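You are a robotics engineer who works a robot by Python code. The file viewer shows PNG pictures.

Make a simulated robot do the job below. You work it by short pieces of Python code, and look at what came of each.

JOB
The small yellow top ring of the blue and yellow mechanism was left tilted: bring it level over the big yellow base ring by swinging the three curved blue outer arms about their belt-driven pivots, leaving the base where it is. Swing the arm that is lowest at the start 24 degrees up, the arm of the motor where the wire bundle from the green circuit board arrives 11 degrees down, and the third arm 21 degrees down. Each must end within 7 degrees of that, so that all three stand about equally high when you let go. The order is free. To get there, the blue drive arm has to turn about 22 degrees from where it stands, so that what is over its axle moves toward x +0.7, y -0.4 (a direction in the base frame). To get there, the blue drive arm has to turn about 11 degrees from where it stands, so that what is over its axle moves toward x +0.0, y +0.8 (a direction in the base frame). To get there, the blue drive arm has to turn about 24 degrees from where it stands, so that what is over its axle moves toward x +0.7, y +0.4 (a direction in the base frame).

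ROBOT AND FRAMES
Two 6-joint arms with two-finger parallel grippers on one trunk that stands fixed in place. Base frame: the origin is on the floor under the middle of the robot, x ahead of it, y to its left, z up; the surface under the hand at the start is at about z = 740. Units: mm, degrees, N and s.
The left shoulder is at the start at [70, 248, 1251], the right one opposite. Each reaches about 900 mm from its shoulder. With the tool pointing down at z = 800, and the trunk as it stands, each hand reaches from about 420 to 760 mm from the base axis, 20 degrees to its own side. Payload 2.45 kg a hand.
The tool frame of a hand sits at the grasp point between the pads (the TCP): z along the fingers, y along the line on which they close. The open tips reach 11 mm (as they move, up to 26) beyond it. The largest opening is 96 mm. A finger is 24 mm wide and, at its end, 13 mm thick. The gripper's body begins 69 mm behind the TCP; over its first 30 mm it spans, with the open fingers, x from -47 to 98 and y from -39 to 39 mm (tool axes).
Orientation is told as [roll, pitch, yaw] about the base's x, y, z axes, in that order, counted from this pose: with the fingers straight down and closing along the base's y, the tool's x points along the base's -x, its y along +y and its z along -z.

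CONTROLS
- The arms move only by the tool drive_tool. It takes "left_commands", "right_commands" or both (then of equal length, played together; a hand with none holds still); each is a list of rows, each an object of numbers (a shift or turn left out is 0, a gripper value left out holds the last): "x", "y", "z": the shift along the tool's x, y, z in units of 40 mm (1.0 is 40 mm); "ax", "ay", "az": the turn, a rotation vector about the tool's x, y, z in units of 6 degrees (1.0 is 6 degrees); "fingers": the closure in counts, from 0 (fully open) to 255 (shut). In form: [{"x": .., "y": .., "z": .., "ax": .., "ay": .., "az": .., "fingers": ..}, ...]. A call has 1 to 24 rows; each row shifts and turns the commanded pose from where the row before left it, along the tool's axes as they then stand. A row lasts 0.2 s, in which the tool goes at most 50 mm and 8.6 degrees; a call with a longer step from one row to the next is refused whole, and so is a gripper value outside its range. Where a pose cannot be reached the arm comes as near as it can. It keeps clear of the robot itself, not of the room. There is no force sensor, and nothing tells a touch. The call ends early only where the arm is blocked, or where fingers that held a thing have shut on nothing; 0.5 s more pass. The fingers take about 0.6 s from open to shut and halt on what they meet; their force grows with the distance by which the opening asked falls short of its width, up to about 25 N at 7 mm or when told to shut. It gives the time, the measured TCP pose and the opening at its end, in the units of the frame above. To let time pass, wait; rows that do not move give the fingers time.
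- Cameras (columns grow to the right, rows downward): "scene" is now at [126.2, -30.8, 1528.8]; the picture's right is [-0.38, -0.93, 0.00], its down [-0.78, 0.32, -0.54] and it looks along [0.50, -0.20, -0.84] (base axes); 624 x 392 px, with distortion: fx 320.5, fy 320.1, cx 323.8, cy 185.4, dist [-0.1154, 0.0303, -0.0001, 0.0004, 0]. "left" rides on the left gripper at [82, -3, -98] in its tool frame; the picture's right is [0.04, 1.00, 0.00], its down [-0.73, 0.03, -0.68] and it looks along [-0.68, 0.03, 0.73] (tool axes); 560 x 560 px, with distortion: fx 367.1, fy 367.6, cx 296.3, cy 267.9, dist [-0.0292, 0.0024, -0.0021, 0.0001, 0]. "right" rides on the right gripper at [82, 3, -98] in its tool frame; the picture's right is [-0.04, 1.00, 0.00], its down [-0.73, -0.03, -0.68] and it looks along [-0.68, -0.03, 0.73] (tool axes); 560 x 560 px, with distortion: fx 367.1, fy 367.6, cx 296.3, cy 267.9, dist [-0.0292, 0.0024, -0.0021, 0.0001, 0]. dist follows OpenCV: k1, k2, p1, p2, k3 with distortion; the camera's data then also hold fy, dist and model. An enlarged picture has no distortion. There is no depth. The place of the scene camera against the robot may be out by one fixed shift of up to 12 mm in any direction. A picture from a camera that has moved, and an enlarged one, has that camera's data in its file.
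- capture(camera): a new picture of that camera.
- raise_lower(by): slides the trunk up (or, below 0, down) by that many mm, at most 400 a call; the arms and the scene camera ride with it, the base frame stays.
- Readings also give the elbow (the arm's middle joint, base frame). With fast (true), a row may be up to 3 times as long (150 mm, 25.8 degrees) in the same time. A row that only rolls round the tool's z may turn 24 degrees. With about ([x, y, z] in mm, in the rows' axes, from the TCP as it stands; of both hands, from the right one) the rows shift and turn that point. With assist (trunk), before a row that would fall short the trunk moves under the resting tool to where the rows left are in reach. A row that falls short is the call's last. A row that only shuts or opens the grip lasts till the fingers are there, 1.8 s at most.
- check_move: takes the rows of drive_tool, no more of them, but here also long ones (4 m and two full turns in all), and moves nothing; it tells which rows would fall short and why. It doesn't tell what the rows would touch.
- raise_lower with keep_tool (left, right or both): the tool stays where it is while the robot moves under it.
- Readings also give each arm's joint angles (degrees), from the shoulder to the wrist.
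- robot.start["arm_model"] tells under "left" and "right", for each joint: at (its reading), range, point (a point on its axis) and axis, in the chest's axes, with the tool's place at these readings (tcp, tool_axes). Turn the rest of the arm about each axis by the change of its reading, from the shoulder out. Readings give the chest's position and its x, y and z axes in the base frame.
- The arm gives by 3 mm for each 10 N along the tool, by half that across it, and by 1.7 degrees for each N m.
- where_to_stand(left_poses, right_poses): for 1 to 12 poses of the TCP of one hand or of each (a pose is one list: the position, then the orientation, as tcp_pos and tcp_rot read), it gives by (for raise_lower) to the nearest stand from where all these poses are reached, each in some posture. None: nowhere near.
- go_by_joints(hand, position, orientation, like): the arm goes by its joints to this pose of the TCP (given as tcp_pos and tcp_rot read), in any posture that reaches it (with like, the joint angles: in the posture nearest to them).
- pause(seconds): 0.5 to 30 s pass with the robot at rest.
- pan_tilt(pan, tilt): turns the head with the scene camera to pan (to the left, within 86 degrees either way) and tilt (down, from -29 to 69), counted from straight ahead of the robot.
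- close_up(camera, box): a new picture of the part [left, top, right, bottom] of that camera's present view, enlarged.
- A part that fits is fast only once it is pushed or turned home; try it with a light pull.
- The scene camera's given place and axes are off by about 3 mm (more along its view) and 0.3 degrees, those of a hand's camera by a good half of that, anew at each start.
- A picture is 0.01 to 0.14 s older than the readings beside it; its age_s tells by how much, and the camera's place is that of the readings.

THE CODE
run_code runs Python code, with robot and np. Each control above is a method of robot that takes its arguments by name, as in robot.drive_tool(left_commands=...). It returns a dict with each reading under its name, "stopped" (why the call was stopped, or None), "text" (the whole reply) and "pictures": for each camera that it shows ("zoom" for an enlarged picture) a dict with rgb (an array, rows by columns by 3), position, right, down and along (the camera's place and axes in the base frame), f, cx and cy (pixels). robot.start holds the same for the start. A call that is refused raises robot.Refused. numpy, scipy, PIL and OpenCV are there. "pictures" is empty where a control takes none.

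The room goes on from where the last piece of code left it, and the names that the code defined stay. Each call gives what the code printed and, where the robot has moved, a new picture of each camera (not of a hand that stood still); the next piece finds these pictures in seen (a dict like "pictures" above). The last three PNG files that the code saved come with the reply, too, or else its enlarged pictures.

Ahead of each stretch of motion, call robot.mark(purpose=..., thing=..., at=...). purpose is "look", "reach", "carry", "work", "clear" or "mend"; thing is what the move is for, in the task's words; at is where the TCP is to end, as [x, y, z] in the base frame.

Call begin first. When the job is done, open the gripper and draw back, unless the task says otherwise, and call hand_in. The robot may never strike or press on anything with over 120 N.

Request:
begin()

```text
The code runs in /workdir/runs/start0.
time: 0.0
left_tcp_pos: [679.8, 247.3, 1084.4]
left_tcp_rot: [-0.1, 0.0, 0.0]
left_opening: 96.0
left_joint angles: [124.4, 0.1, 0.0, 67.5, 0.1, -56.6, -0.1]
left_elbow: [399.7, 248.2, 1436.6]
right_tcp_pos: [430.6, -481.1, 1152.6]
right_tcp_rot: [0.0, 0.0, 0.0]
right_opening: 96.2
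right_joint angles: [170.2, 54.0, 0.0, 112.1, -59.4, -67.7, 19.2]
right_elbow: [138.6, -552.0, 1465.5]
trunk travel left (down, up): [-735.0, 105.0]
chest position: [4.5, -1.2, 1251.9]
chest axes: [[1.0, 0.0002, -0.0038], [-0.0002, 1.0, 0.0014], [0.0038, -0.0014, 1.0]]
head pan, tilt: [-22.2, 57.3]
at 0 s; pictures: scene, right, left
```

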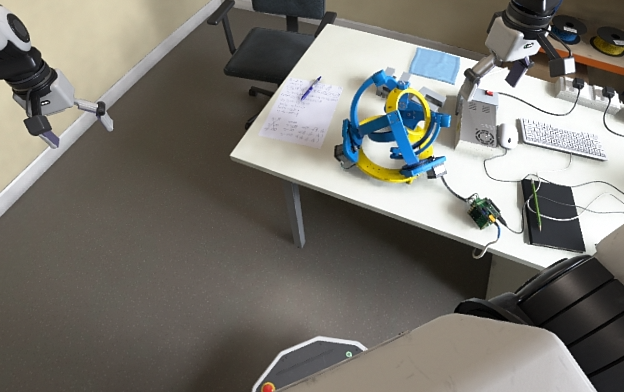

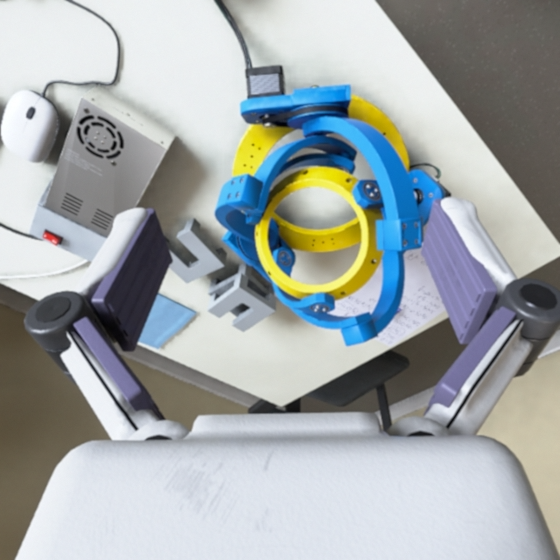

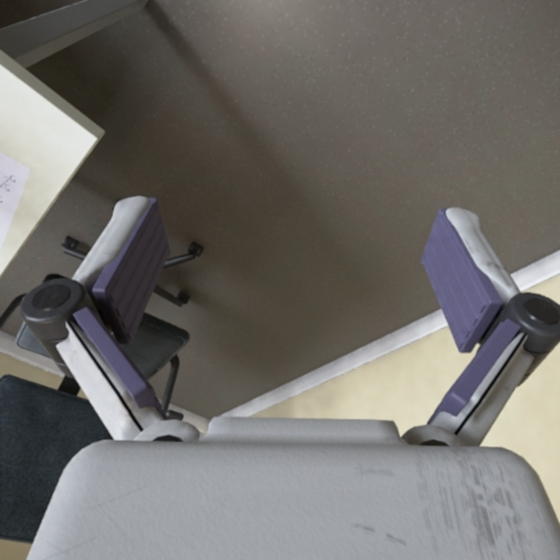

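```python
from PIL import Image
import cv2, json
print(robot.start.keys())
print(robot.start['text'])
print(json.dumps(robot.start['arm_model'],default=lambda o:np.array(o).tolist()))
for k,v in robot.start['pictures'].items():
    print(k,{a:b for a,b in v.items() if a!='rgb'})
zs=robot.close_up(camera='scene',box=[320,55,470,200])
zr=robot.close_up(camera='right',box=[190,50,470,360])
for z in (zs,zr):
    v=z['pictures']['zoom']; print(v['rgb'].shape,{a:b for a,b in v.items() if a!='rgb'})
```

```text
dict_keys(['stopped', 'text', 'time', 'left_tcp_pos', 'left_tcp_rot', 'left_opening', 'left_joint angles', 'left_elbow', 'right_tcp_pos', 'right_tcp_rot', 'right_opening', 'right_joint angles', 'right_elbow', 'trunk travel left (down, up)', 'chest position', 'chest axes', 'head pan, tilt', 'pictures', 'arm_model'])
time: 0.0
left_tcp_pos: [679.8, 247.3, 1084.4]
left_tcp_rot: [-0.1, 0.0, 0.0]
left_opening: 96.0
left_joint angles: [124.4, 0.1, 0.0, 67.5, 0.1, -56.6, -0.1]
left_elbow: [399.7, 248.2, 1436.6]
right_tcp_pos: [430.6, -481.1, 1152.6]
right_tcp_rot: [0.0, 0.0, 0.0]
right_opening: 96.2
right_joint angles: [170.2, 54.0, 0.0, 112.1, -59.4, -67.7, 19.2]
right_elbow: [138.6, -552.0, 1465.5]
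trunk travel left (down, up): [-735.0, 105.0]
chest position: [4.5, -1.2, 1251.9]
chest axes: [[1.0, 0.0002, -0.0038], [-0.0002, 1.0, 0.0014], [0.0038, -0.0014, 1.0]]
head pan, tilt: [-22.2, 57.3]
{"left": {"at": [124.35, 0.06, 0.0, 67.51, 0.08, -56.64, -0.14], "range": [[-66.0, 170.0], [-23.0, 147.0], [0.0, 0.0], [2.0, 144.0], [-164.0, 164.0], [-115.0, 115.0], [-172.0, 172.0]], "point": [[65.3, 177.6, 0.3], [65.3, 249.9, 0.2], [158.1, 250.1, 64.1], [392.3, 250.6, 187.9], [492.8, 250.6, 159.7], [670.4, 250.6, 44.6], [670.7, 250.4, -10.4]], "axis": [[0.0, -1.0, 0.0014], [-0.5674, 0.0011, 0.8234], [0.0, 0.0, 0.0], [-0.0009, 1.0, -0.002], [-0.8392, 0.0003, 0.5438], [0.0016, -1.0, 0.0031], [-0.0072, 0.0031, 1.0]], "slides": [false, false, false, false, false, false, false], "tcp": [671.8, 249.9, -162.0], "tool_axes": [[-1.0, 0.0008, -0.0072], [0.0008, 1.0, -0.0031], [0.0072, -0.0031, -1.0]]}, "right": {"at": [170.19, 53.98, 0.0, 112.12, -59.4, -67.74, 19.18], "range": [[-66.0, 170.0], [-23.0, 147.0], [0.0, 0.0], [2.0, 144.0], [-164.0, 164.0], [-115.0, 115.0], [-172.0, 172.0]], "point": [[65.3, -174.2, 0.7], [65.3, -246.5, 0.8], [76.4, -337.6, 66.3], [132.7, -550.2, 214.0], [234.3, -543.1, 191.6], [419.8, -478.8, 112.6], [420.2, -478.8, 57.6]], "axis": [[0.0, -1.0, 0.0014], [0.986, -0.0002, -0.1667], [0.0, 0.0, 0.0], [0.1348, 0.5892, 0.7967], [0.8765, 0.304, -0.3732], [0.3291, -0.9443, 0.0037], [0.0069, -0.0015, -1.0]], "slides": [false, false, false, false, false, false, false], "tcp": [421.2, -479.1, -94.0], "tool_axes": [[-1.0, -0.0006, -0.0069], [-0.0005, 1.0, -0.0015], [0.0069, -0.0015, -1.0]]}}
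scene {'position': array([ 126.2,  -30.8, 1528.8]), 'right': array([-3.783e-01, -9.257e-01,  2.000e-04]), 'down': array([-0.7813,  0.3192, -0.5363]), 'along': array([ 0.4964, -0.203 , -0.844 ]), 'f': 320.5, 'cx': 323.8, 'cy': 185.4, 'fy': 320.1, 'dist': array([-1.154e-01,  3.030e-02, -1.000e-04,  4.000e-04,  0.000e+00]), 'model': 'radial', 'age_s': 0.051}
right {'position': array([ 347.4, -478.5, 1249.5]), 'right': array([3.840e-02, 9.992e-01, 7.000e-04]), 'down': array([ 0.7347, -0.0287,  0.6778]), 'along': array([ 0.6773, -0.0256, -0.7352]), 'f': 367.1, 'cx': 296.3, 'cy': 267.9, 'fy': 367.6, 'dist': array([-0.0292,  0.0024, -0.0021,  0.0001,  0.    ]), 'model': 'radial', 'age_s': 0.039}
left {'position': array([ 598.4,  243. , 1182.9]), 'right': array([-3.810e-02,  9.993e-01,  6.000e-04]), 'down': array([0.7348, 0.0276, 0.6778]), 'along': array([ 0.6772,  0.0263, -0.7353]), 'f': 367.1, 'cx': 296.3, 'cy': 267.9, 'fy': 367.6, 'dist': array([-0.0292,  0.0024, -0.0021,  0.0001,  0.    ]), 'model': 'radial', 'age_s': 0.025}
(388, 624, 3) {'position': array([ 126.2,  -30.8, 1528.8]), 'right': array([-3.783e-01, -9.257e-01,  2.000e-04]), 'down': array([-0.7813,  0.3192, -0.5363]), 'along': array([ 0.4964, -0.203 , -0.844 ]), 'f': 823.3, 'cx': 121.0, 'cy': 349.7, 'age_s': 0.051}
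(560, 560, 3) {'position': array([ 347.4, -478.5, 1249.5]), 'right': array([3.840e-02, 9.992e-01, 7.000e-04]), 'down': array([ 0.7347, -0.0287,  0.6778]), 'along': array([ 0.6773, -0.0256, -0.7352]), 'f': 656.2, 'cx': 218.5, 'cy': 393.5, 'age_s': 0.039}
at 0 s; pictures: 002_zoom.png, 003_zoom.png
```

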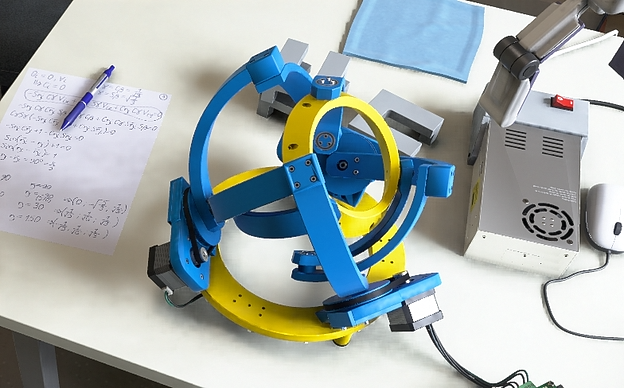

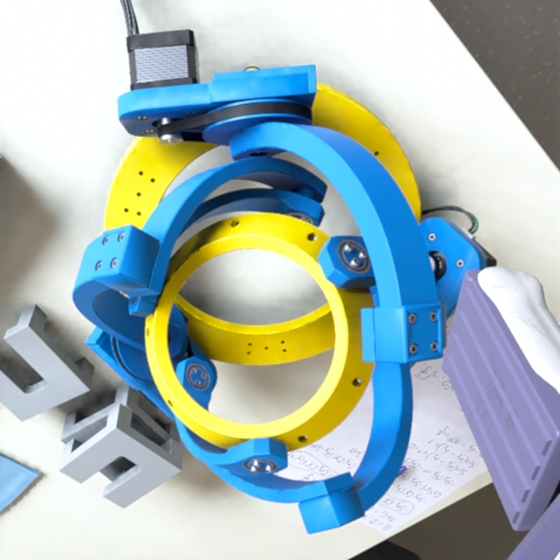

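```python
def big(cam,box,name,scale=2):
    z=robot.close_up(camera=cam,box=box)['pictures']['zoom']
    im=Image.fromarray(z['rgb']); im=im.resize((im.width*scale,im.height*scale),Image.LANCZOS); im.save(name)
    z=dict(z); z['rgb']=np.array(im); z['f']*=scale; z['cx']=(z['cx']+.5)*scale-.5; z['cy']=(z['cy']+.5)*scale-.5
    return z
S0=big('scene',[325,62,460,190],'s0.png')
R0=big('right',[200,60,460,350],'r0.png')
for v in (S0,R0): print({a:b for a,b in v.items() if a!='rgb'})
```

```text
{'position': array([ 126.2,  -30.8, 1528.8]), 'right': array([-3.783e-01, -9.257e-01,  2.000e-04]), 'down': array([-0.7813,  0.3192, -0.5363]), 'along': array([ 0.4964, -0.203 , -0.844 ]), 'f': 1872.0, 'cx': 208.1, 'cy': 749.5, 'age_s': 0.051}
{'position': array([ 347.4, -478.5, 1249.5]), 'right': array([3.840e-02, 9.992e-01, 7.000e-04]), 'down': array([ 0.7347, -0.0287,  0.6778]), 'along': array([ 0.6773, -0.0256, -0.7352]), 'f': 1405.0, 'cx': 429.3, 'cy': 803.1, 'age_s': 0.039}
at 0 s; pictures: s0.png, r0.png
```

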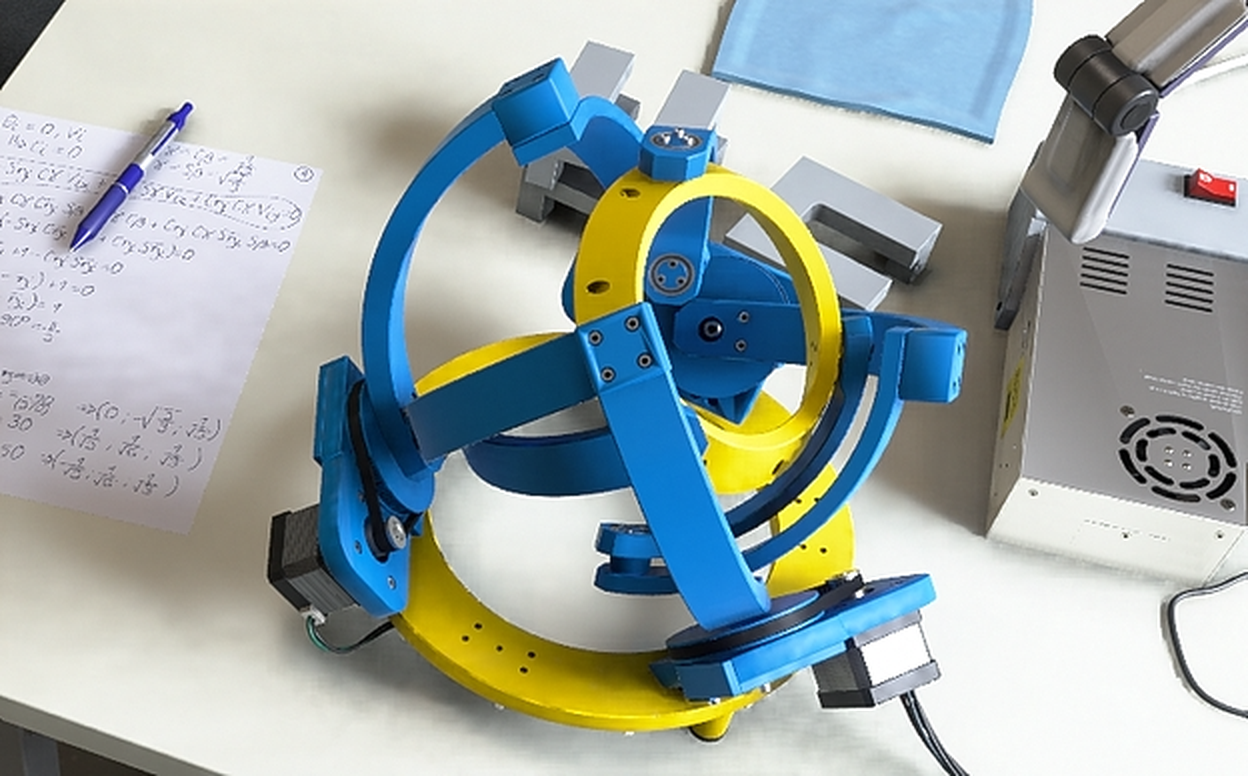

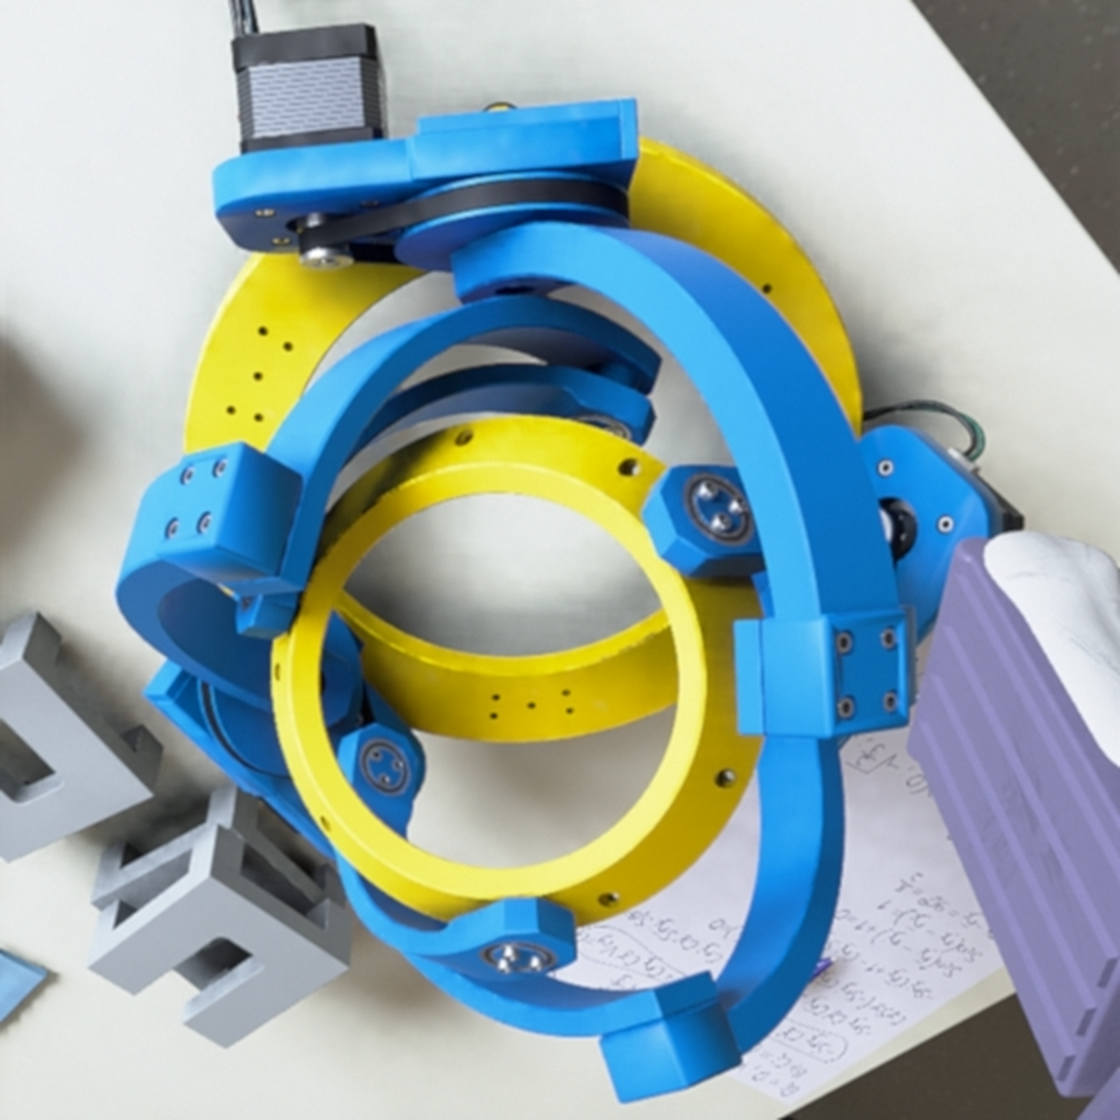

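```python
def ray(P,u,v):
    if 'dist' in P:
        K=np.array([[P['f'],0,P['cx']],[0,P['fy'],P['cy']],[0,0,1]])
        x,y=cv2.undistortPoints(np.array([[[u,v]]],float),K,np.array(P['dist']))[0,0]
    else: x,y=(u-P['cx'])/P['f'],(v-P['cy'])/P['f']
    d=x*np.array(P['right'])+y*np.array(P['down'])+np.array(P['along'])
    return np.array(P['position'],float),d/np.linalg.norm(d)
def proj(P,X):
    X=np.atleast_2d(X)-P['position']
    c=np.stack([X@P['right'],X@P['down'],X@P['along']],1)
    if 'dist' in P:
        K=np.array([[P['f'],0,P['cx']],[0,P['fy'],P['cy']],[0,0,1]])
        return cv2.projectPoints(c,np.zeros(3),np.zeros(3),K,np.array(P['dist']))[0][:,0]
    return c[:,:2]/c[:,2:]*P['f']+[P['cx'],P['cy']]
def tri(*obs):
    A=np.zeros((3,3));b=np.zeros(3);rs=[]
    for P,u,v in obs:
        o,d=ray(P,u,v);M=np.eye(3)-np.outer(d,d);A+=M;b+=M@o;rs.append((o,M))
    X=np.linalg.solve(A,b)
    return X,[float(np.linalg.norm(M@(X-o))) for o,M in rs]
def onz(P,u,v,z):
    o,d=ray(P,u,v);return o+d*(z-o[2])/d[2]
np.set_printoptions(precision=2,suppress=True)
print('A block',tri((S0,620,349),(R0,868,672)))
print('C block',tri((S0,958,367),(R0,196,497)))
print('top bearing',tri((S0,677,139),(R0,519,957)))
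print('far bearing',tri((S0,671,275),(R0,385,767)))
print('pulley A',tri((S0,848,577),(R0,326,258)))
S1=big('scene',[335,62,439,127],'s1.png')
S2=big('scene',[330,120,434,185],'s2.png')
S3=big('scene',[375,95,479,160],'s3.png')
```

```text
A block (array([ 554.5 , -382.86,  986.92]), [2.2938308100037124, 2.293830810003654])
C block (array([ 529.18, -543.57,  938.99]), [1.8639366055898459, 1.8639366055898994])
top bearing (array([ 653.41, -464.86,  987.32]), [2.9332423087452373, 2.9332423087449286])
far bearing (array([ 682.6 , -507.16,  869.39]), [2.4742409857706353, 2.4742409857705328])
pulley A (array([ 513.06, -515.52,  827.12]), [0.840685695128431, 0.8406856951283036])
at 0 s; pictures: s1.png, s2.png, s3.png
```

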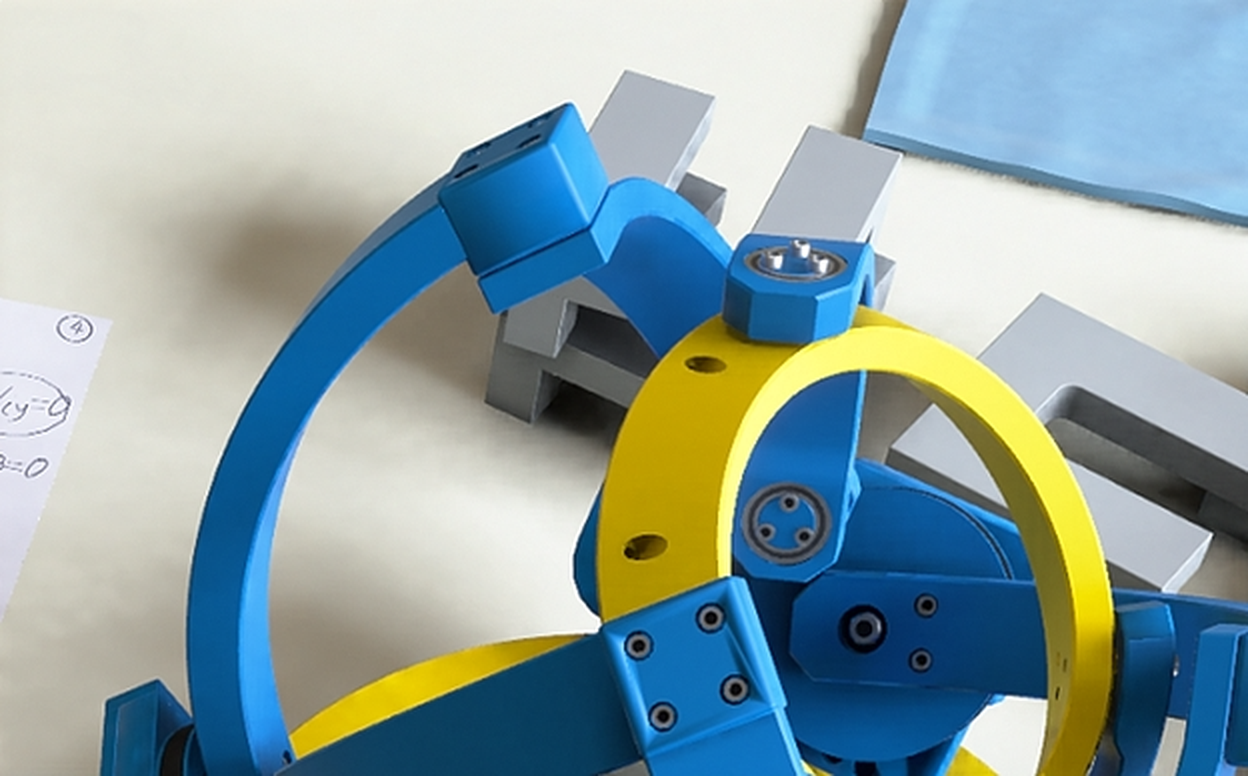

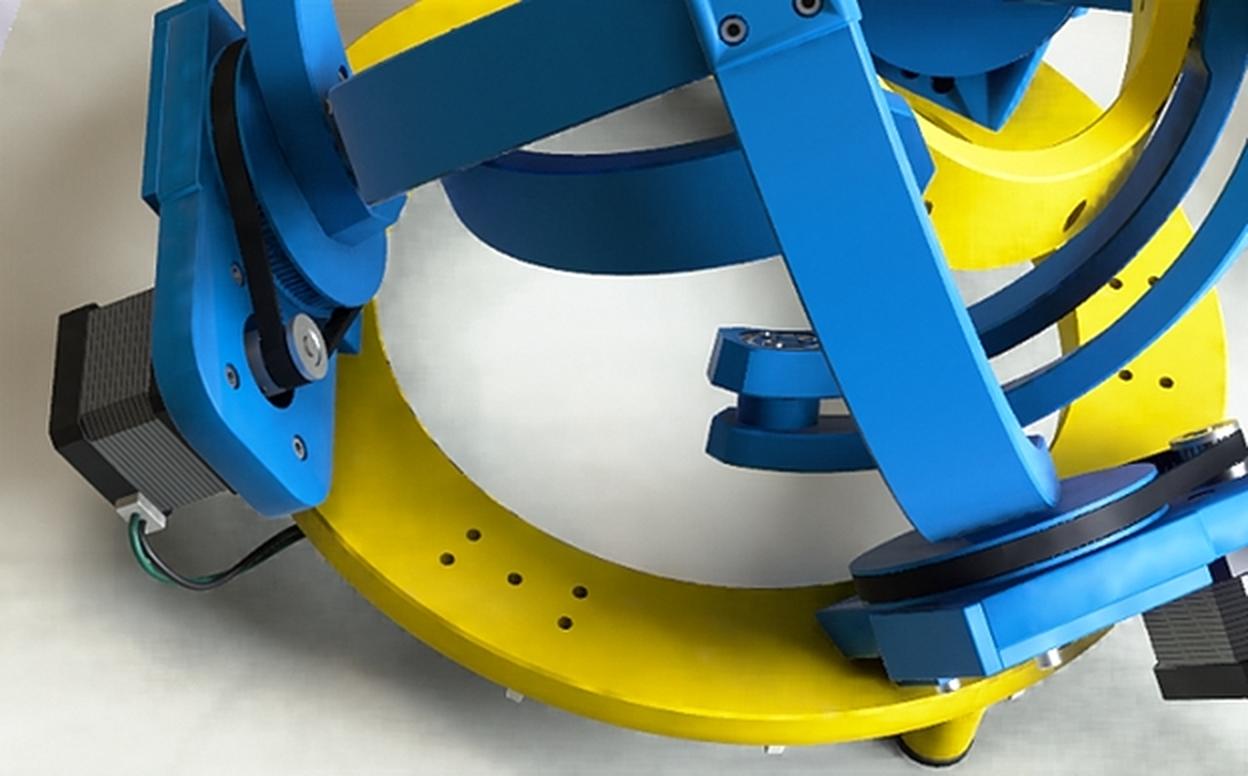

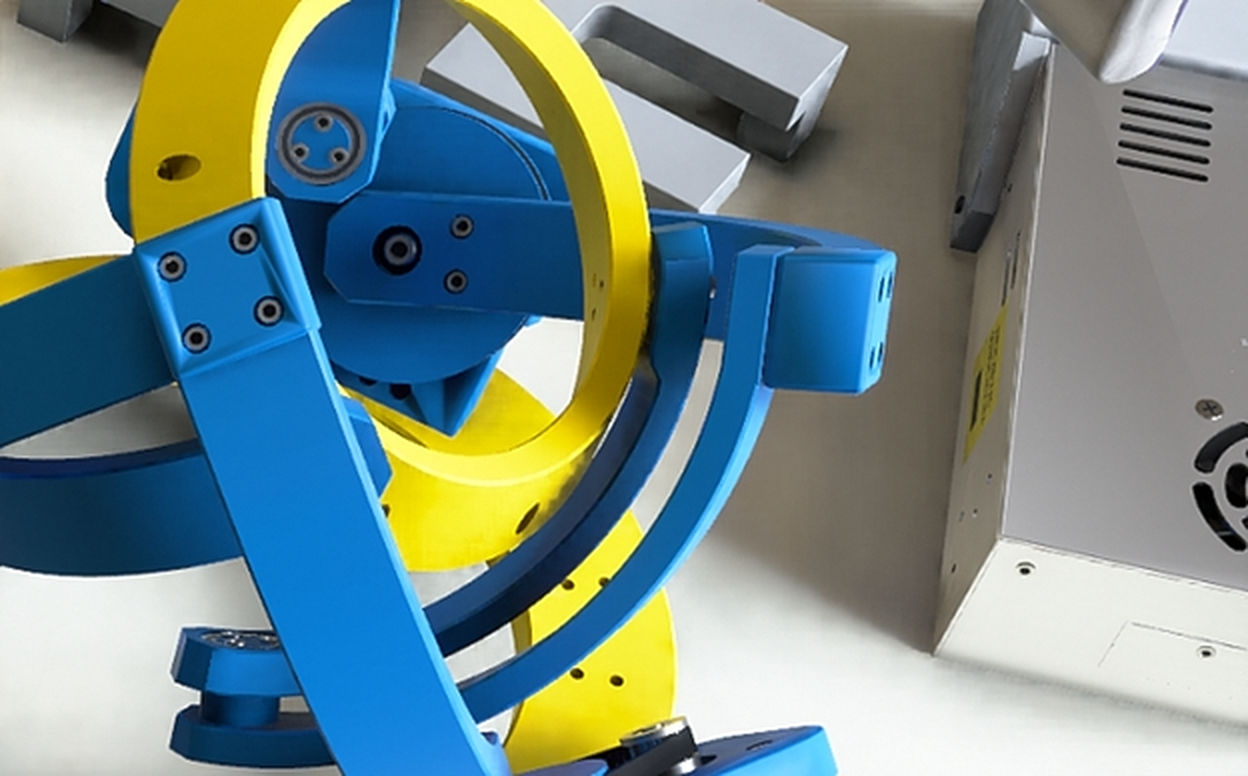

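```python
R1=big('right',[330,160,450,280],'r1.png')
R2=big('right',[205,120,325,240],'r2.png')
R3=big('right',[270,230,390,350],'r3.png')
```

```text
at 0 s; pictures: r1.png, r2.png, r3.png
```

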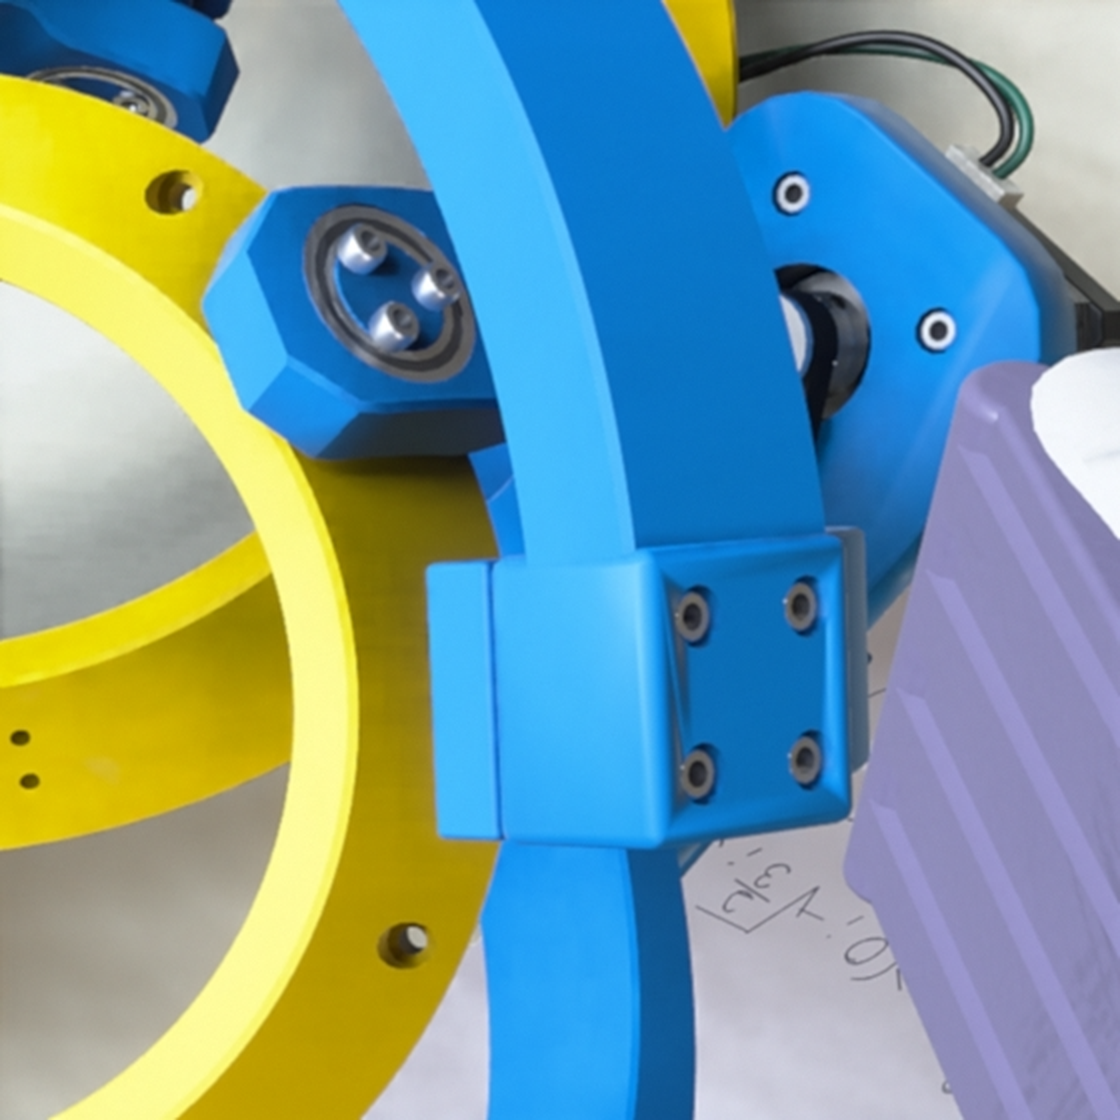

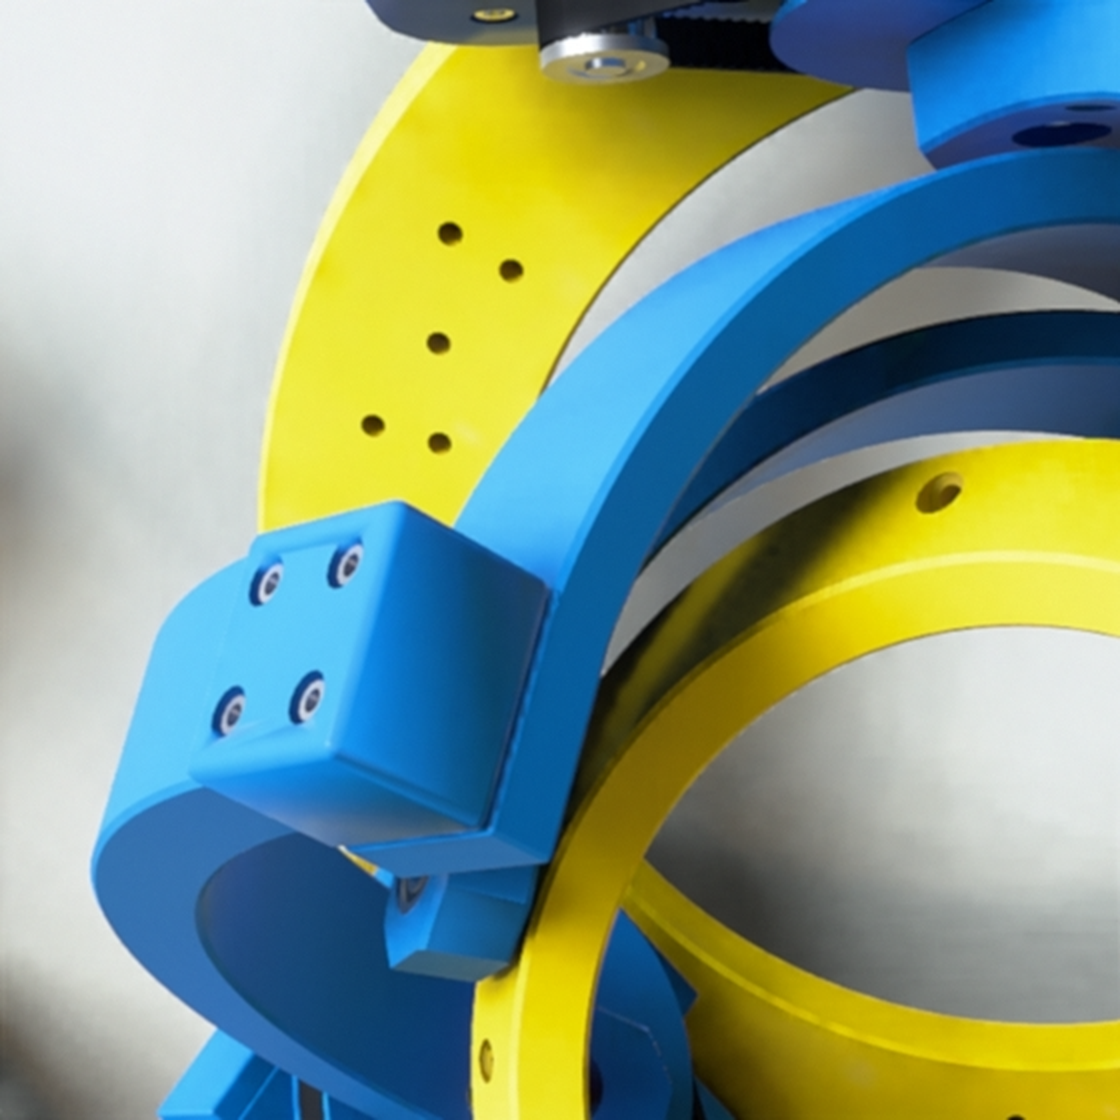

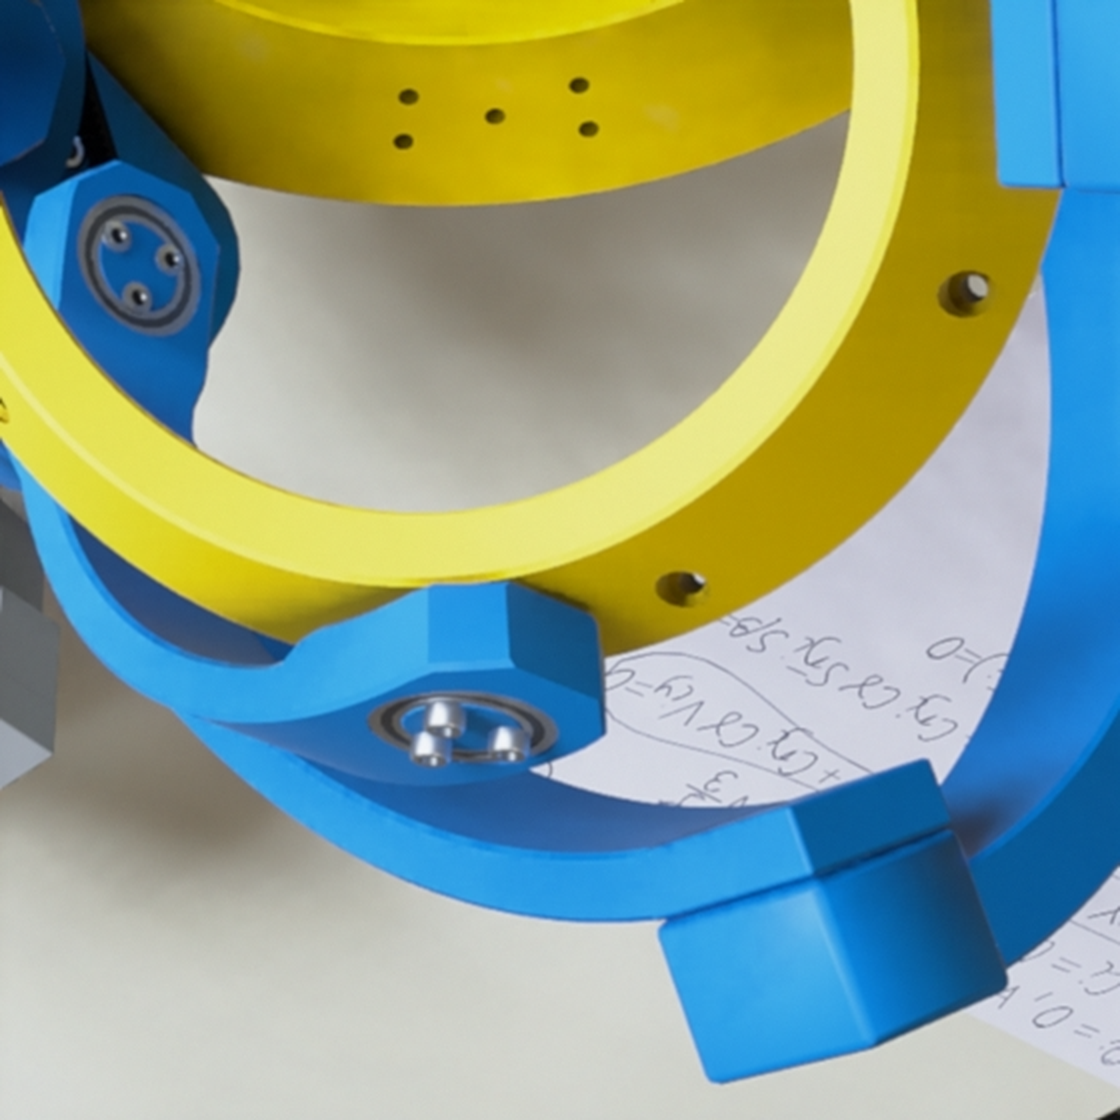

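```python
from scipy.optimize import least_squares
from scipy.spatial.transform import Rotation as Rot
rad=np.radians
PH={'A':180,'B':60,'C':-60}
def frame(p,k,th=None):
    ph=rad(PH[k]+p['psi']);e=rad(p['e'])
    u=np.array([np.cos(ph)*np.cos(e),np.sin(ph)*np.cos(e),-np.sin(e)])
    up=np.array([0,0,1.])-u*u[2];up/=np.linalg.norm(up)
    b=Rot.from_rotvec(u*rad(p['th'+k] if th is None else th)).apply(up)
    return np.stack([u,b,np.cross(u,b)],1)
def Oc(p): return np.array([p['x'],p['y'],p['z']])
def loc(p,k,c,th=None): return Oc(p)+np.array(c)@frame(p,k,th).T
def screw(k,a,b,key=None): return lambda p: loc(p,k,[a*p['s']+p['du'],p['Rb'],b*p['s']],None if key is None else p[key])
def hole(az,i,sg):
    def f(p):
        r=p['rh%d'%i];a=rad(az+p['psi']+sg*(p['ah%d'%i] if i else 0))
        return np.array([p['x']+r*np.cos(a),p['y']+r*np.sin(a),p['zb']])
    return f
obs=[]
for P,k,L in [(R1,'A',[(692,616,1,-1),(800,604,1,1),(697,772,-1,-1),(804,759,-1,1)]),
              (S3,'A',[(244,239,-1,-1),(172,266,-1,1),(268,311,1,-1),(196,338,1,1)]),
              (R2,'C',[(346,565,-1,1),(266,584,1,1),(308,699,-1,-1),(229,713,1,-1)]),
              (S3,'C',[(889,285,1,-1),(882,289,-1,-1),(880,354,1,1),(873,359,-1,1)]),
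              (S1,'B',[(467,172,1,-1),(529,141,-1,-1),(482,149,1,1),(541,120,-1,1)])]:
    for u,v,a,b in L: obs.append((P,u,v,screw(k,a,b),'scr'+k))
for P,az,L in [(R3,0,[(494,116,0,0),(408,96,1,-1),(579,85,1,1),(403,141,2,-1),(589,129,2,1)]),
               (R2,-120,[(438,342,0,0),(511,269,1,-1),(439,442,1,1),(450,233,2,-1),(373,425,2,1)]),
               (S2,120,[(515,578,0,0),(473,535,1,-1),(580,592,1,1),(447,559,2,-1),(565,623,2,1)]),
               (S2,-120,[(1125,375,1,-1),(1166,382,2,-1),(1115,284,1,1)])]:
    for u,v,i,sg in L: obs.append((P,u,v,hole(az,i,sg),'hole%d'%az))
obs.append((S3,396,249,lambda p:loc(p,'C',[p['rp'],0,0]),'pivC'))
obs.append((R2,1061,133,lambda p:loc(p,'A',[p['rp'],0,0]),'pivA'))
obs.append((S3,321,143,lambda p:loc(p,'B',[0,p['eb'],p['re']]),'elbB'))
obs.append((R3,139,265,lambda p:loc(p,'B',[0,p['eb'],p['re']]),'elbB'))
obs.append((R2,606,66,lambda p:loc(p,'A',[p['m0'],p['m1'],p['m2']],0),'pul'))
obs.append((S2,310,346,lambda p:loc(p,'B',[p['m0'],p['m1'],p['m2']],0),'pul'))
obs.append((S3,654,727,lambda p:loc(p,'A',[p['m0'],p['m1'],p['m2']],0),'pul'))
p0=dict(x=610,y=-460,z=900,psi=0,e=35.26,thA=35,thB=25,thC=70,s=7,du=0,Rb=120,rh0=100,rh1=95,rh2=105,ah1=8,ah2=8,zb=770,rp=95,eb=0,re=75,m0=110,m1=0,m2=-55,sx=0,sy=0,sz=0)
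def isscene(P): return P['position'][2]>1400 and P['position'][0]<200
def fit(obs,p0,fixed=(),prior={}):
    keys=[k for k in p0 if k not in fixed]
    def res(x,det=False):
        p=dict(p0);p.update(zip(keys,x));r=[]
        for P,u,v,f,n in obs:
            X=f(p)
            if isscene(P): X=X-np.array([p['sx'],p['sy'],p['sz']])
            d=np.linalg.norm(X-P['position'])
            r+=list((proj(P,X)[0]-[u,v])/P['f']*d/0.4)
        if det: return np.array(r).reshape(-1,2)*0.4
        for k,(m,s) in prior.items(): r.append((p[k]-m)/s)
        return np.array(r)
    s=least_squares(res,[p0[k] for k in keys],loss='soft_l1')
    p=dict(p0);p.update(zip(keys,s.x))
    sd=np.sqrt(np.diag(np.linalg.pinv(s.jac.T@s.jac)))
    print(', '.join('%s %.2f±%.2f'%(k,p[k],d) for k,d in zip(keys,sd)))
    return p,res(s.x,True)
prior=dict(sx=(0,7),sy=(0,7),sz=(0,7))
p,r=fit(obs,p0,prior=prior)
for o,e in zip(obs,r): print(o[4],'S' if isscene(o[0]) else 'R',e)
```

```text
x 623.03±3.71, y -453.73±0.35, z 890.98±4.87, psi 2.73±0.06, e 34.83±0.29, thA 33.86±0.14, thB 24.27±0.38, thC 68.92±0.21, s 7.59±0.13, du 0.66±0.65, Rb 134.92±1.83, rh0 106.38±1.45, rh1 101.71±1.37, rh2 111.92±1.51, ah1 8.51±0.09, ah2 8.50±0.09, zb 774.60±6.38, rp 118.53±1.65, eb 1.73±0.77, re 86.49±1.41, m0 131.40±1.80, m1 0.20±0.92, m2 -57.59±0.82, sx -0.43±2.97, sy 0.54±5.98, sz -6.78±3.66
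scrA R [ 0.15 -0.08]
scrA R [0.15 0.02]
scrA R [ 0.13 -0.06]
scrA R [ 0.16 -0.22]
scrA S [ 0.   -0.26]
scrA S [-0.04 -0.01]
scrA S [ 0.12 -0.36]
scrA S [ 0.07 -0.23]
scrC R [-0.17 -0.19]
scrC R [-0.09 -0.2 ]
scrC R [-0.07 -0.11]
scrC R [-0.02 -0.01]
scrC S [-0.17 -0.37]
scrC S [-0.67  0.01]
scrC S [-0.18 -0.32]
scrC S [-0.71  0.07]
scrB S [ 0.03 -0.53]
scrB S [-0.06 -0.11]
scrB S [-0.49  0.17]
scrB S [-0.04  0.15]
hole0 R [-0.02 -0.03]
hole0 R [-0.07  0.01]
hole0 R [-0.17 -0.09]
hole0 R [-0.13 -0.03]
hole0 R [-0.26 -0.11]
hole-120 R [0.06 0.19]
hole-120 R [0.13 0.31]
hole-120 R [0.11 0.22]
hole-120 R [0.05 0.13]
hole-120 R [0.02 0.09]
hole120 S [0.02 0.32]
hole120 S [ 0.24 -0.02]
hole120 S [0.17 0.09]
hole120 S [0.15 0.1 ]
hole120 S [0.08 0.04]
hole-120 S [0.37 0.15]
hole-120 S [0.34 0.26]
hole-120 S [ 0.48 -0.01]
pivC S [0.54 0.55]
pivA R [0.26 0.04]
elbB S [-0.59  0.2 ]
elbB R [-0.17  0.08]
pul R [-0.11  0.08]
pul S [-0.06 -0.04]
pul S [-0.07  0.06]
at 0 s; pictures: none, as the robot has not moved
```

```python
def onplane(P,u,v,k,ax,val,p_=None,th=None):
    p_=p_ or p
    o,d=ray(P,u,v)
    if isscene(P): o=o+np.array([p_['sx'],p_['sy'],p_['sz']])
    F=frame(p_,k,th);o=(o-Oc(p_))@F;d=d@F
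    return o+d*(val-o[ax])/d[ax]
print('A top face corners S',[onplane(S3,u,v,'A',1,135) for u,v in [(134,245),(277,196),(320,328),(180,378)]])
print('A top face corners R',[onplane(R1,u,v,'A',1,135) for u,v in [(645,550),(840,535),(851,817),(660,848)]])
for nm,(u,v) in dict(pl_in1=(427,565),pl_in2=(438,836),seam1=(493,562),seam2=(502,840),top1=(643,552),top2=(657,847),arc_in=(525,556),arc_out=(634,550),arc_in2=(440,205),arc_out2=(548,200)).items():
    x=onplane(R1,u,v,'A',2,-13.5);print(nm,x,np.hypot(x[0],x[1]))
for nm,(u,v) in dict(c1=(328,745),c2=(400,503),c3=(548,585),c4=(490,828),c5=(548,863),a1=(640,570),a2=(640,430),a3=(800,355),a4=(800,255)).items():
    x=onplane(R2,u,v,'C',0,-13);print(nm,x,np.hypot(x[2],x[1]))
sh=np.array([p['sx'],p['sy'],p['sz']])
S1s=dict(S1);S1s['position']=S1['position']+sh
X,e=tri((S1s,795,263),(R3,462,727));print(X,e,np.linalg.norm(X-Oc(p)),(X-Oc(p))@frame(p,'B'))
```

```text
A top face corners S [array([-13.66, 135.  ,  13.32]), array([-12.3 , 135.  , -16.26]), array([ 15.43, 135.  , -15.86]), array([ 14.86, 135.  ,  13.32])]
A top face corners R [array([ 14.92, 135.  , -13.99]), array([ 14.72, 135.  ,  13.3 ]), array([-13.6 , 135.  ,  13.87]), array([-13.84, 135.  , -13.29])]
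pl_in1 [ 14.41 104.64 -13.5 ] 105.62567006217508
pl_in2 [-13.78 104.6  -13.5 ] 105.50552320586687
seam1 [ 14.41 114.16 -13.5 ] 115.07090317792375
seam2 [-13.84 113.91 -13.5 ] 114.74479407139047
top1 [ 14.73 134.27 -13.5 ] 135.07674865007775
top2 [-13.73 134.82 -13.5 ] 135.5166505402998
arc_in [ 14.87 118.65 -13.5 ] 119.57785920715997
arc_out [ 14.96 133.13 -13.5 ] 133.9707790048345
arc_in2 [ 50.45 108.66 -13.5 ] 119.80015796235247
arc_out2 [ 49.15 123.53 -13.5 ] 132.94784309506025
c1 [-13.   134.68 -13.37] 135.34318478832392
c2 [-13.   134.02  13.91] 134.73722048421143
c3 [-13.   113.86  14.03] 114.72238411500305
c4 [-13.   113.09 -13.66] 113.91282358183915
c5 [-13.   104.76 -14.31] 105.72985437617218
a1 [-13.   102.77  20.96] 104.88379361847538
a2 [-13.   107.45  35.45] 113.1484333917927
a3 [-13.    88.86  54.1 ] 104.03213331469689
a4 [-13.    92.36  64.8 ] 112.81940168978448
[ 654.83 -464.5   982.13] [0.1013236691914425, 0.10132366919151131] 97.13777643104919 [-47.97  84.45  -1.65]
at 0 s; pictures: none, as the robot has not moved
```

```python
AM=robot.start['arm_model']['right']
JI=[0,1,3,4,5,6]
CH0=np.array(robot.start['chest position']);CA=np.array(robot.start['chest axes']).T
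def fk(q,dz=0,pts=False):
    R=np.eye(3);t=np.zeros(3);P=[]
    for j,qq in zip(JI,q):
        a=np.array(AM['axis'][j]);c=np.array(AM['point'][j]);P.append(R@c+t)
        Rj=Rot.from_rotvec(a/np.linalg.norm(a)*rad(qq-AM['at'][j])).as_matrix()
        t=t+R@(c-Rj@c);R=R@Rj
    ch=CH0+[0,0,dz]
    X=CA@(R@np.array(AM['tcp'])+t)+ch;Rt=CA@R@np.array(AM['tool_axes']).T
    if pts: return X,Rt,np.array(P)@CA.T+ch
    return X,Rt
LO=np.array([AM['range'][j][0] for j in JI]);HI=np.array([AM['range'][j][1] for j in JI])
q0=np.array([AM['at'][j] for j in JI])
def ik(X,R,q,dz=0):
    def f(q):
        a,b=fk(q,dz);return np.r_[a-X,Rot.from_matrix(b@R.T).as_rotvec()*200]
    s=least_squares(f,np.clip(q,LO+.01,HI-.01),bounds=(LO,HI),max_nfev=60)
    return s.x,np.linalg.norm(s.fun)
D=np.diag([-1.,1,-1])
def rpy2R(r): return Rot.from_euler('xyz',r,degrees=True).as_matrix()@D
def R2rpy(R): return Rot.from_matrix(R@D).as_euler('xyz',degrees=True)
print(fk(q0))
def topR(p,ths):
    V0=np.array([frame(p,k,45)[:,1] for k in 'ABC']);rv=np.zeros(3)
    for s in np.linspace(0,1,5)[1:]:
        W=np.array([frame(p,k,45+s*(ths[k]-45))[:,2] for k in 'ABC'])
        rv=least_squares(lambda r:(Rot.from_rotvec(r).apply(V0)*W).sum(1),rv).x
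    return Rot.from_rotvec(rv),Rot.from_rotvec(rv).apply(V0)
def arc(a,b,r0,r1,w=14,ext=7):
    n=np.cross(a,b);out=[]
    for s in rad(np.linspace(-ext,90+ext,50)):
        for r in (r0,r1):
            for ww in (-w,-w/2,0,w/2,w): out.append((a*np.cos(s)+b*np.sin(s))*r+n*ww)
    return np.array(out)
def cloud(p,ths):
    Rt,V=topR(p,ths);C={}
    for k,v in zip('ABC',V):
        F=frame(p,k,ths[k]);u,b,t=F.T
        C['arc1'+k]=arc(u,b,119.5,133.5,ext=5);C['arc2'+k]=arc(b,t,104,113.5);C['dist'+k]=arc(t,v,85,99,ext=9)
        C['blk'+k]=np.array([[i,j,l] for i in np.linspace(-14,14,5) for j in (114,124,135) for l in np.linspace(-14,14,5)])@F.T
    C['ring']=Rt.apply([[r*np.cos(a),r*np.sin(a),z] for a in rad(np.arange(0,360,4)) for r,z in [(57,61),(50,56),(76,34),(67,47)]])
    return {k:v+Oc(p) for k,v in C.items()}
def overlay(P,C,name):
    im=P['rgb'].copy()
    for k,v in C.items():
        X=v-(np.array([p['sx'],p['sy'],p['sz']]) if isscene(P) else 0)
        for u,w in proj(P,X): cv2.circle(im,(int(u),int(w)),1,(255,0,0) if k!='ring' else (255,0,255),-1)
    Image.fromarray(im).save(name)
th0={k:p['th'+k] for k in 'ABC'}
overlay(R0,cloud(p,th0),'o1.png');overlay(S0,cloud(p,th0),'o2.png')
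print(topR(p,th0)[0].apply([0,0,1]))
def grasp(p,k,th,al,sg,rb=126,du=0):
    F=frame(p,k,th);u,b,t=F.T
    z=-b*np.cos(rad(al))+u*np.sin(rad(al));y=sg*t
    return Oc(p)+rb*b+du*u,np.stack([np.cross(y,z),y,z],1)
rng=np.random.default_rng(0)
for dz in (0,-100):
  for k in 'ACB':
    for sg in (1,-1):
        for al in (0,30,60,75,90):
            if k=='A' and sg<0 or k=='B' and al<50: continue
            X,R=grasp(p,k,th0[k],al,sg);q,e=ik(X,R,q0,dz)
            X2,R2_=grasp(p,k,45,al,sg);q2,e2=ik(X2,R2_,q,dz)
            print(dz,k,sg,al,q.round(),round(e),q2.round(),round(e2))
```

```text
(array([ 425.44, -480.08, 1155.63]), array([[-1., -0.,  0.],
       [-0.,  1., -0.],
       [-0., -0., -1.]]))
[-0.54 -0.3   0.79]
0 A 1 0 [ 122.    6.  118. -134.  -46.  134.] 0 [ 116.   -4.  111. -116.  -50.  130.] 0
0 A 1 30 [123.   6.  99. -62. -37.  66.] 0 [117.  -1.  93. -59. -45.  74.] 0
0 A 1 60 [112.   9.  70. -26. -70.  31.] 0 [107.   4.  65. -26. -75.  43.] 0
0 A 1 75 [102.  10.  51. -18. -92.  24.] 0 [ 98.   7.  45. -18. -95.  36.] 0
0 A 1 90 [  89.   11.   27.  -13. -115.   20.] 6 [  87.    9.   24.  -11. -115.   33.] 10
0 C 1 0 [  99.   57.   69. -111.   73.  -25.] 0 [ 104.   50.   54. -138.   73.    2.] 0
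0 C 1 30 [124.  69.  97. -86.  26. -61.] 0 [ 128.   57.   87. -161.   20.   12.] 0
0 C 1 60 [ 128.   53.  111. -164.  -36.   41.] 36 [ 129.   48.  103. -152.  -25.   13.] 0
0 C 1 75 [ 118.   41.  112. -164.  -54.   57.] 2 [ 124.   38.  106. -148.  -41.   21.] 0
0 C 1 90 [ 113.   29.  109. -144.  -60.   57.] 0 [ 117.   28.  104. -138.  -55.   26.] 0
0 C -1 0 [ 99.  57.  69.  69. -73. -25.] 0 [104.  50.  54.  42. -73.   2.] 0
0 C -1 30 [166. 111.  97. -92. -24.  90.] 0 [170. 102.  99. -90. -38.  85.] 53
0 C -1 60 [122.  55. 111.  -6.  43.  58.] 0 [129.  48. 103.  28.  24.  13.] 0
0 C -1 75 [117.  41. 112.  15.  54.  58.] 0 [124.  38. 106.  32.  41.  21.] 0
0 C -1 90 [119.  31.  90. -91. -35. 172.] 107 [ 120.   27.   94. -110.  -42.  172.] 59
0 B 1 60 [ 92.  24.  20.  27. -84. 106.] 0 [ 85.  26.  10.  34. -88. 123.] 48
0 B 1 75 [ 99.  28.  38.  39. -72.  94.] 0 [ 82.  28.  10.  47. -84. 121.] 26
0 B 1 90 [ 99.  32.  47.  55. -69.  81.] 0 [ 79.  30.  10.  62. -81. 116.] 6
0 B -1 60 [ 92.  24.  21.  27. -84. -74.] 0 [ 85.  26.  10.  34. -88. -57.] 48
0 B -1 75 [ 99.  28.  39.  39. -72. -86.] 0 [ 82.  28.  10.  47. -84. -59.] 26
0 B -1 90 [ 99.  32.  47.  55. -69. -99.] 0 [ 79.  30.  10.  62. -81. -64.] 6
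-100 A 1 0 [ 138.    7.  122. -123.  -41.  120.] 0 [ 132.   -5.  117. -109.  -46.  119.] 0
-100 A 1 30 [136.   7. 101. -53. -44.  53.] 0 [130.  -1.  97. -52. -50.  64.] 0
-100 A 1 60 [123.   9.  73. -26. -78.  29.] 0 [119.   5.  69. -27. -81.  40.] 0
-100 A 1 75 [113.  10.  56. -20. -98.  24.] 0 [ 110.    7.   53.  -19. -100.   35.] 0
-100 A 1 90 [ 104.   12.   41.  -15. -115.   21.] 8 [ 102.   10.   39.  -13. -115.   34.] 10
-100 C 1 0 [ 170.  104.   85.  -26.  -47. -143.] 12 [ 170.   91.   88.  -36.  -50. -128.] 71
-100 C 1 30 [160.  90. 102. -78. -16. -83.] 19 [ 147.   61.   91.  -24.  -27. -127.] 0
-100 C 1 60 [ 148.   69.  118. -158.  -42.   17.] 0 [ 147.   52.  107. -121.  -29.  -22.] 0
-100 C 1 75 [ 138.   49.  119. -153.  -54.   36.] 0 [ 140.   42.  111. -133.  -42.    0.] 0
-100 C 1 90 [ 130.   34.  116. -138.  -61.   43.] 0 [ 133.   31.  110. -130.  -55.   11.] 0
-100 C -1 0 [129.  70.  80.  42. -56.  -9.] 0 [123.  54.  62.  26. -71.  14.] 0
-100 C -1 30 [160.  90. 102. -78. -16.  96.] 19 [147.  61.  90. -24. -27.  53.] 0
-100 C -1 60 [ 160.   85.  119. -149.  -46.  172.] 14 [ 147.   52.  107. -121.  -29.  157.] 0
-100 C -1 75 [ 163.   88.  123. -153.  -59.  172.] 46 [ 142.   43.  109. -127.  -40.  172.] 12
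-100 C -1 90 [ 170.  106.  126. -164.  -77.  159.] 76 [ 170.   92.  123. -154.  -68.  141.] 96
-100 B 1 60 [105.  24.  28.  22. -87. 109.] 0 [ 94.  26.  10.  31. -96. 128.] 42
-100 B 1 75 [111.  29.  44.  32. -74. 100.] 0 [ 92.  29.  10.  43. -92. 126.] 17
-100 B 1 90 [114.  34.  54.  46. -68.  88.] 0 [ 99.  32.  29.  51. -80. 115.] 0
-100 B -1 60 [105.  24.  28.  22. -87. -71.] 0 [ 94.  26.  10.  31. -96. -52.] 42
-100 B -1 75 [112.  29.  44.  32. -74. -80.] 0 [ 92.  29.  10.  43. -92. -54.] 17
-100 B -1 90 [114.  34.  54.  46. -68. -92.] 0 [ 99.  32.  29.  51. -80. -65.] 0
at 0 s; pictures: o1.png, o2.png
```

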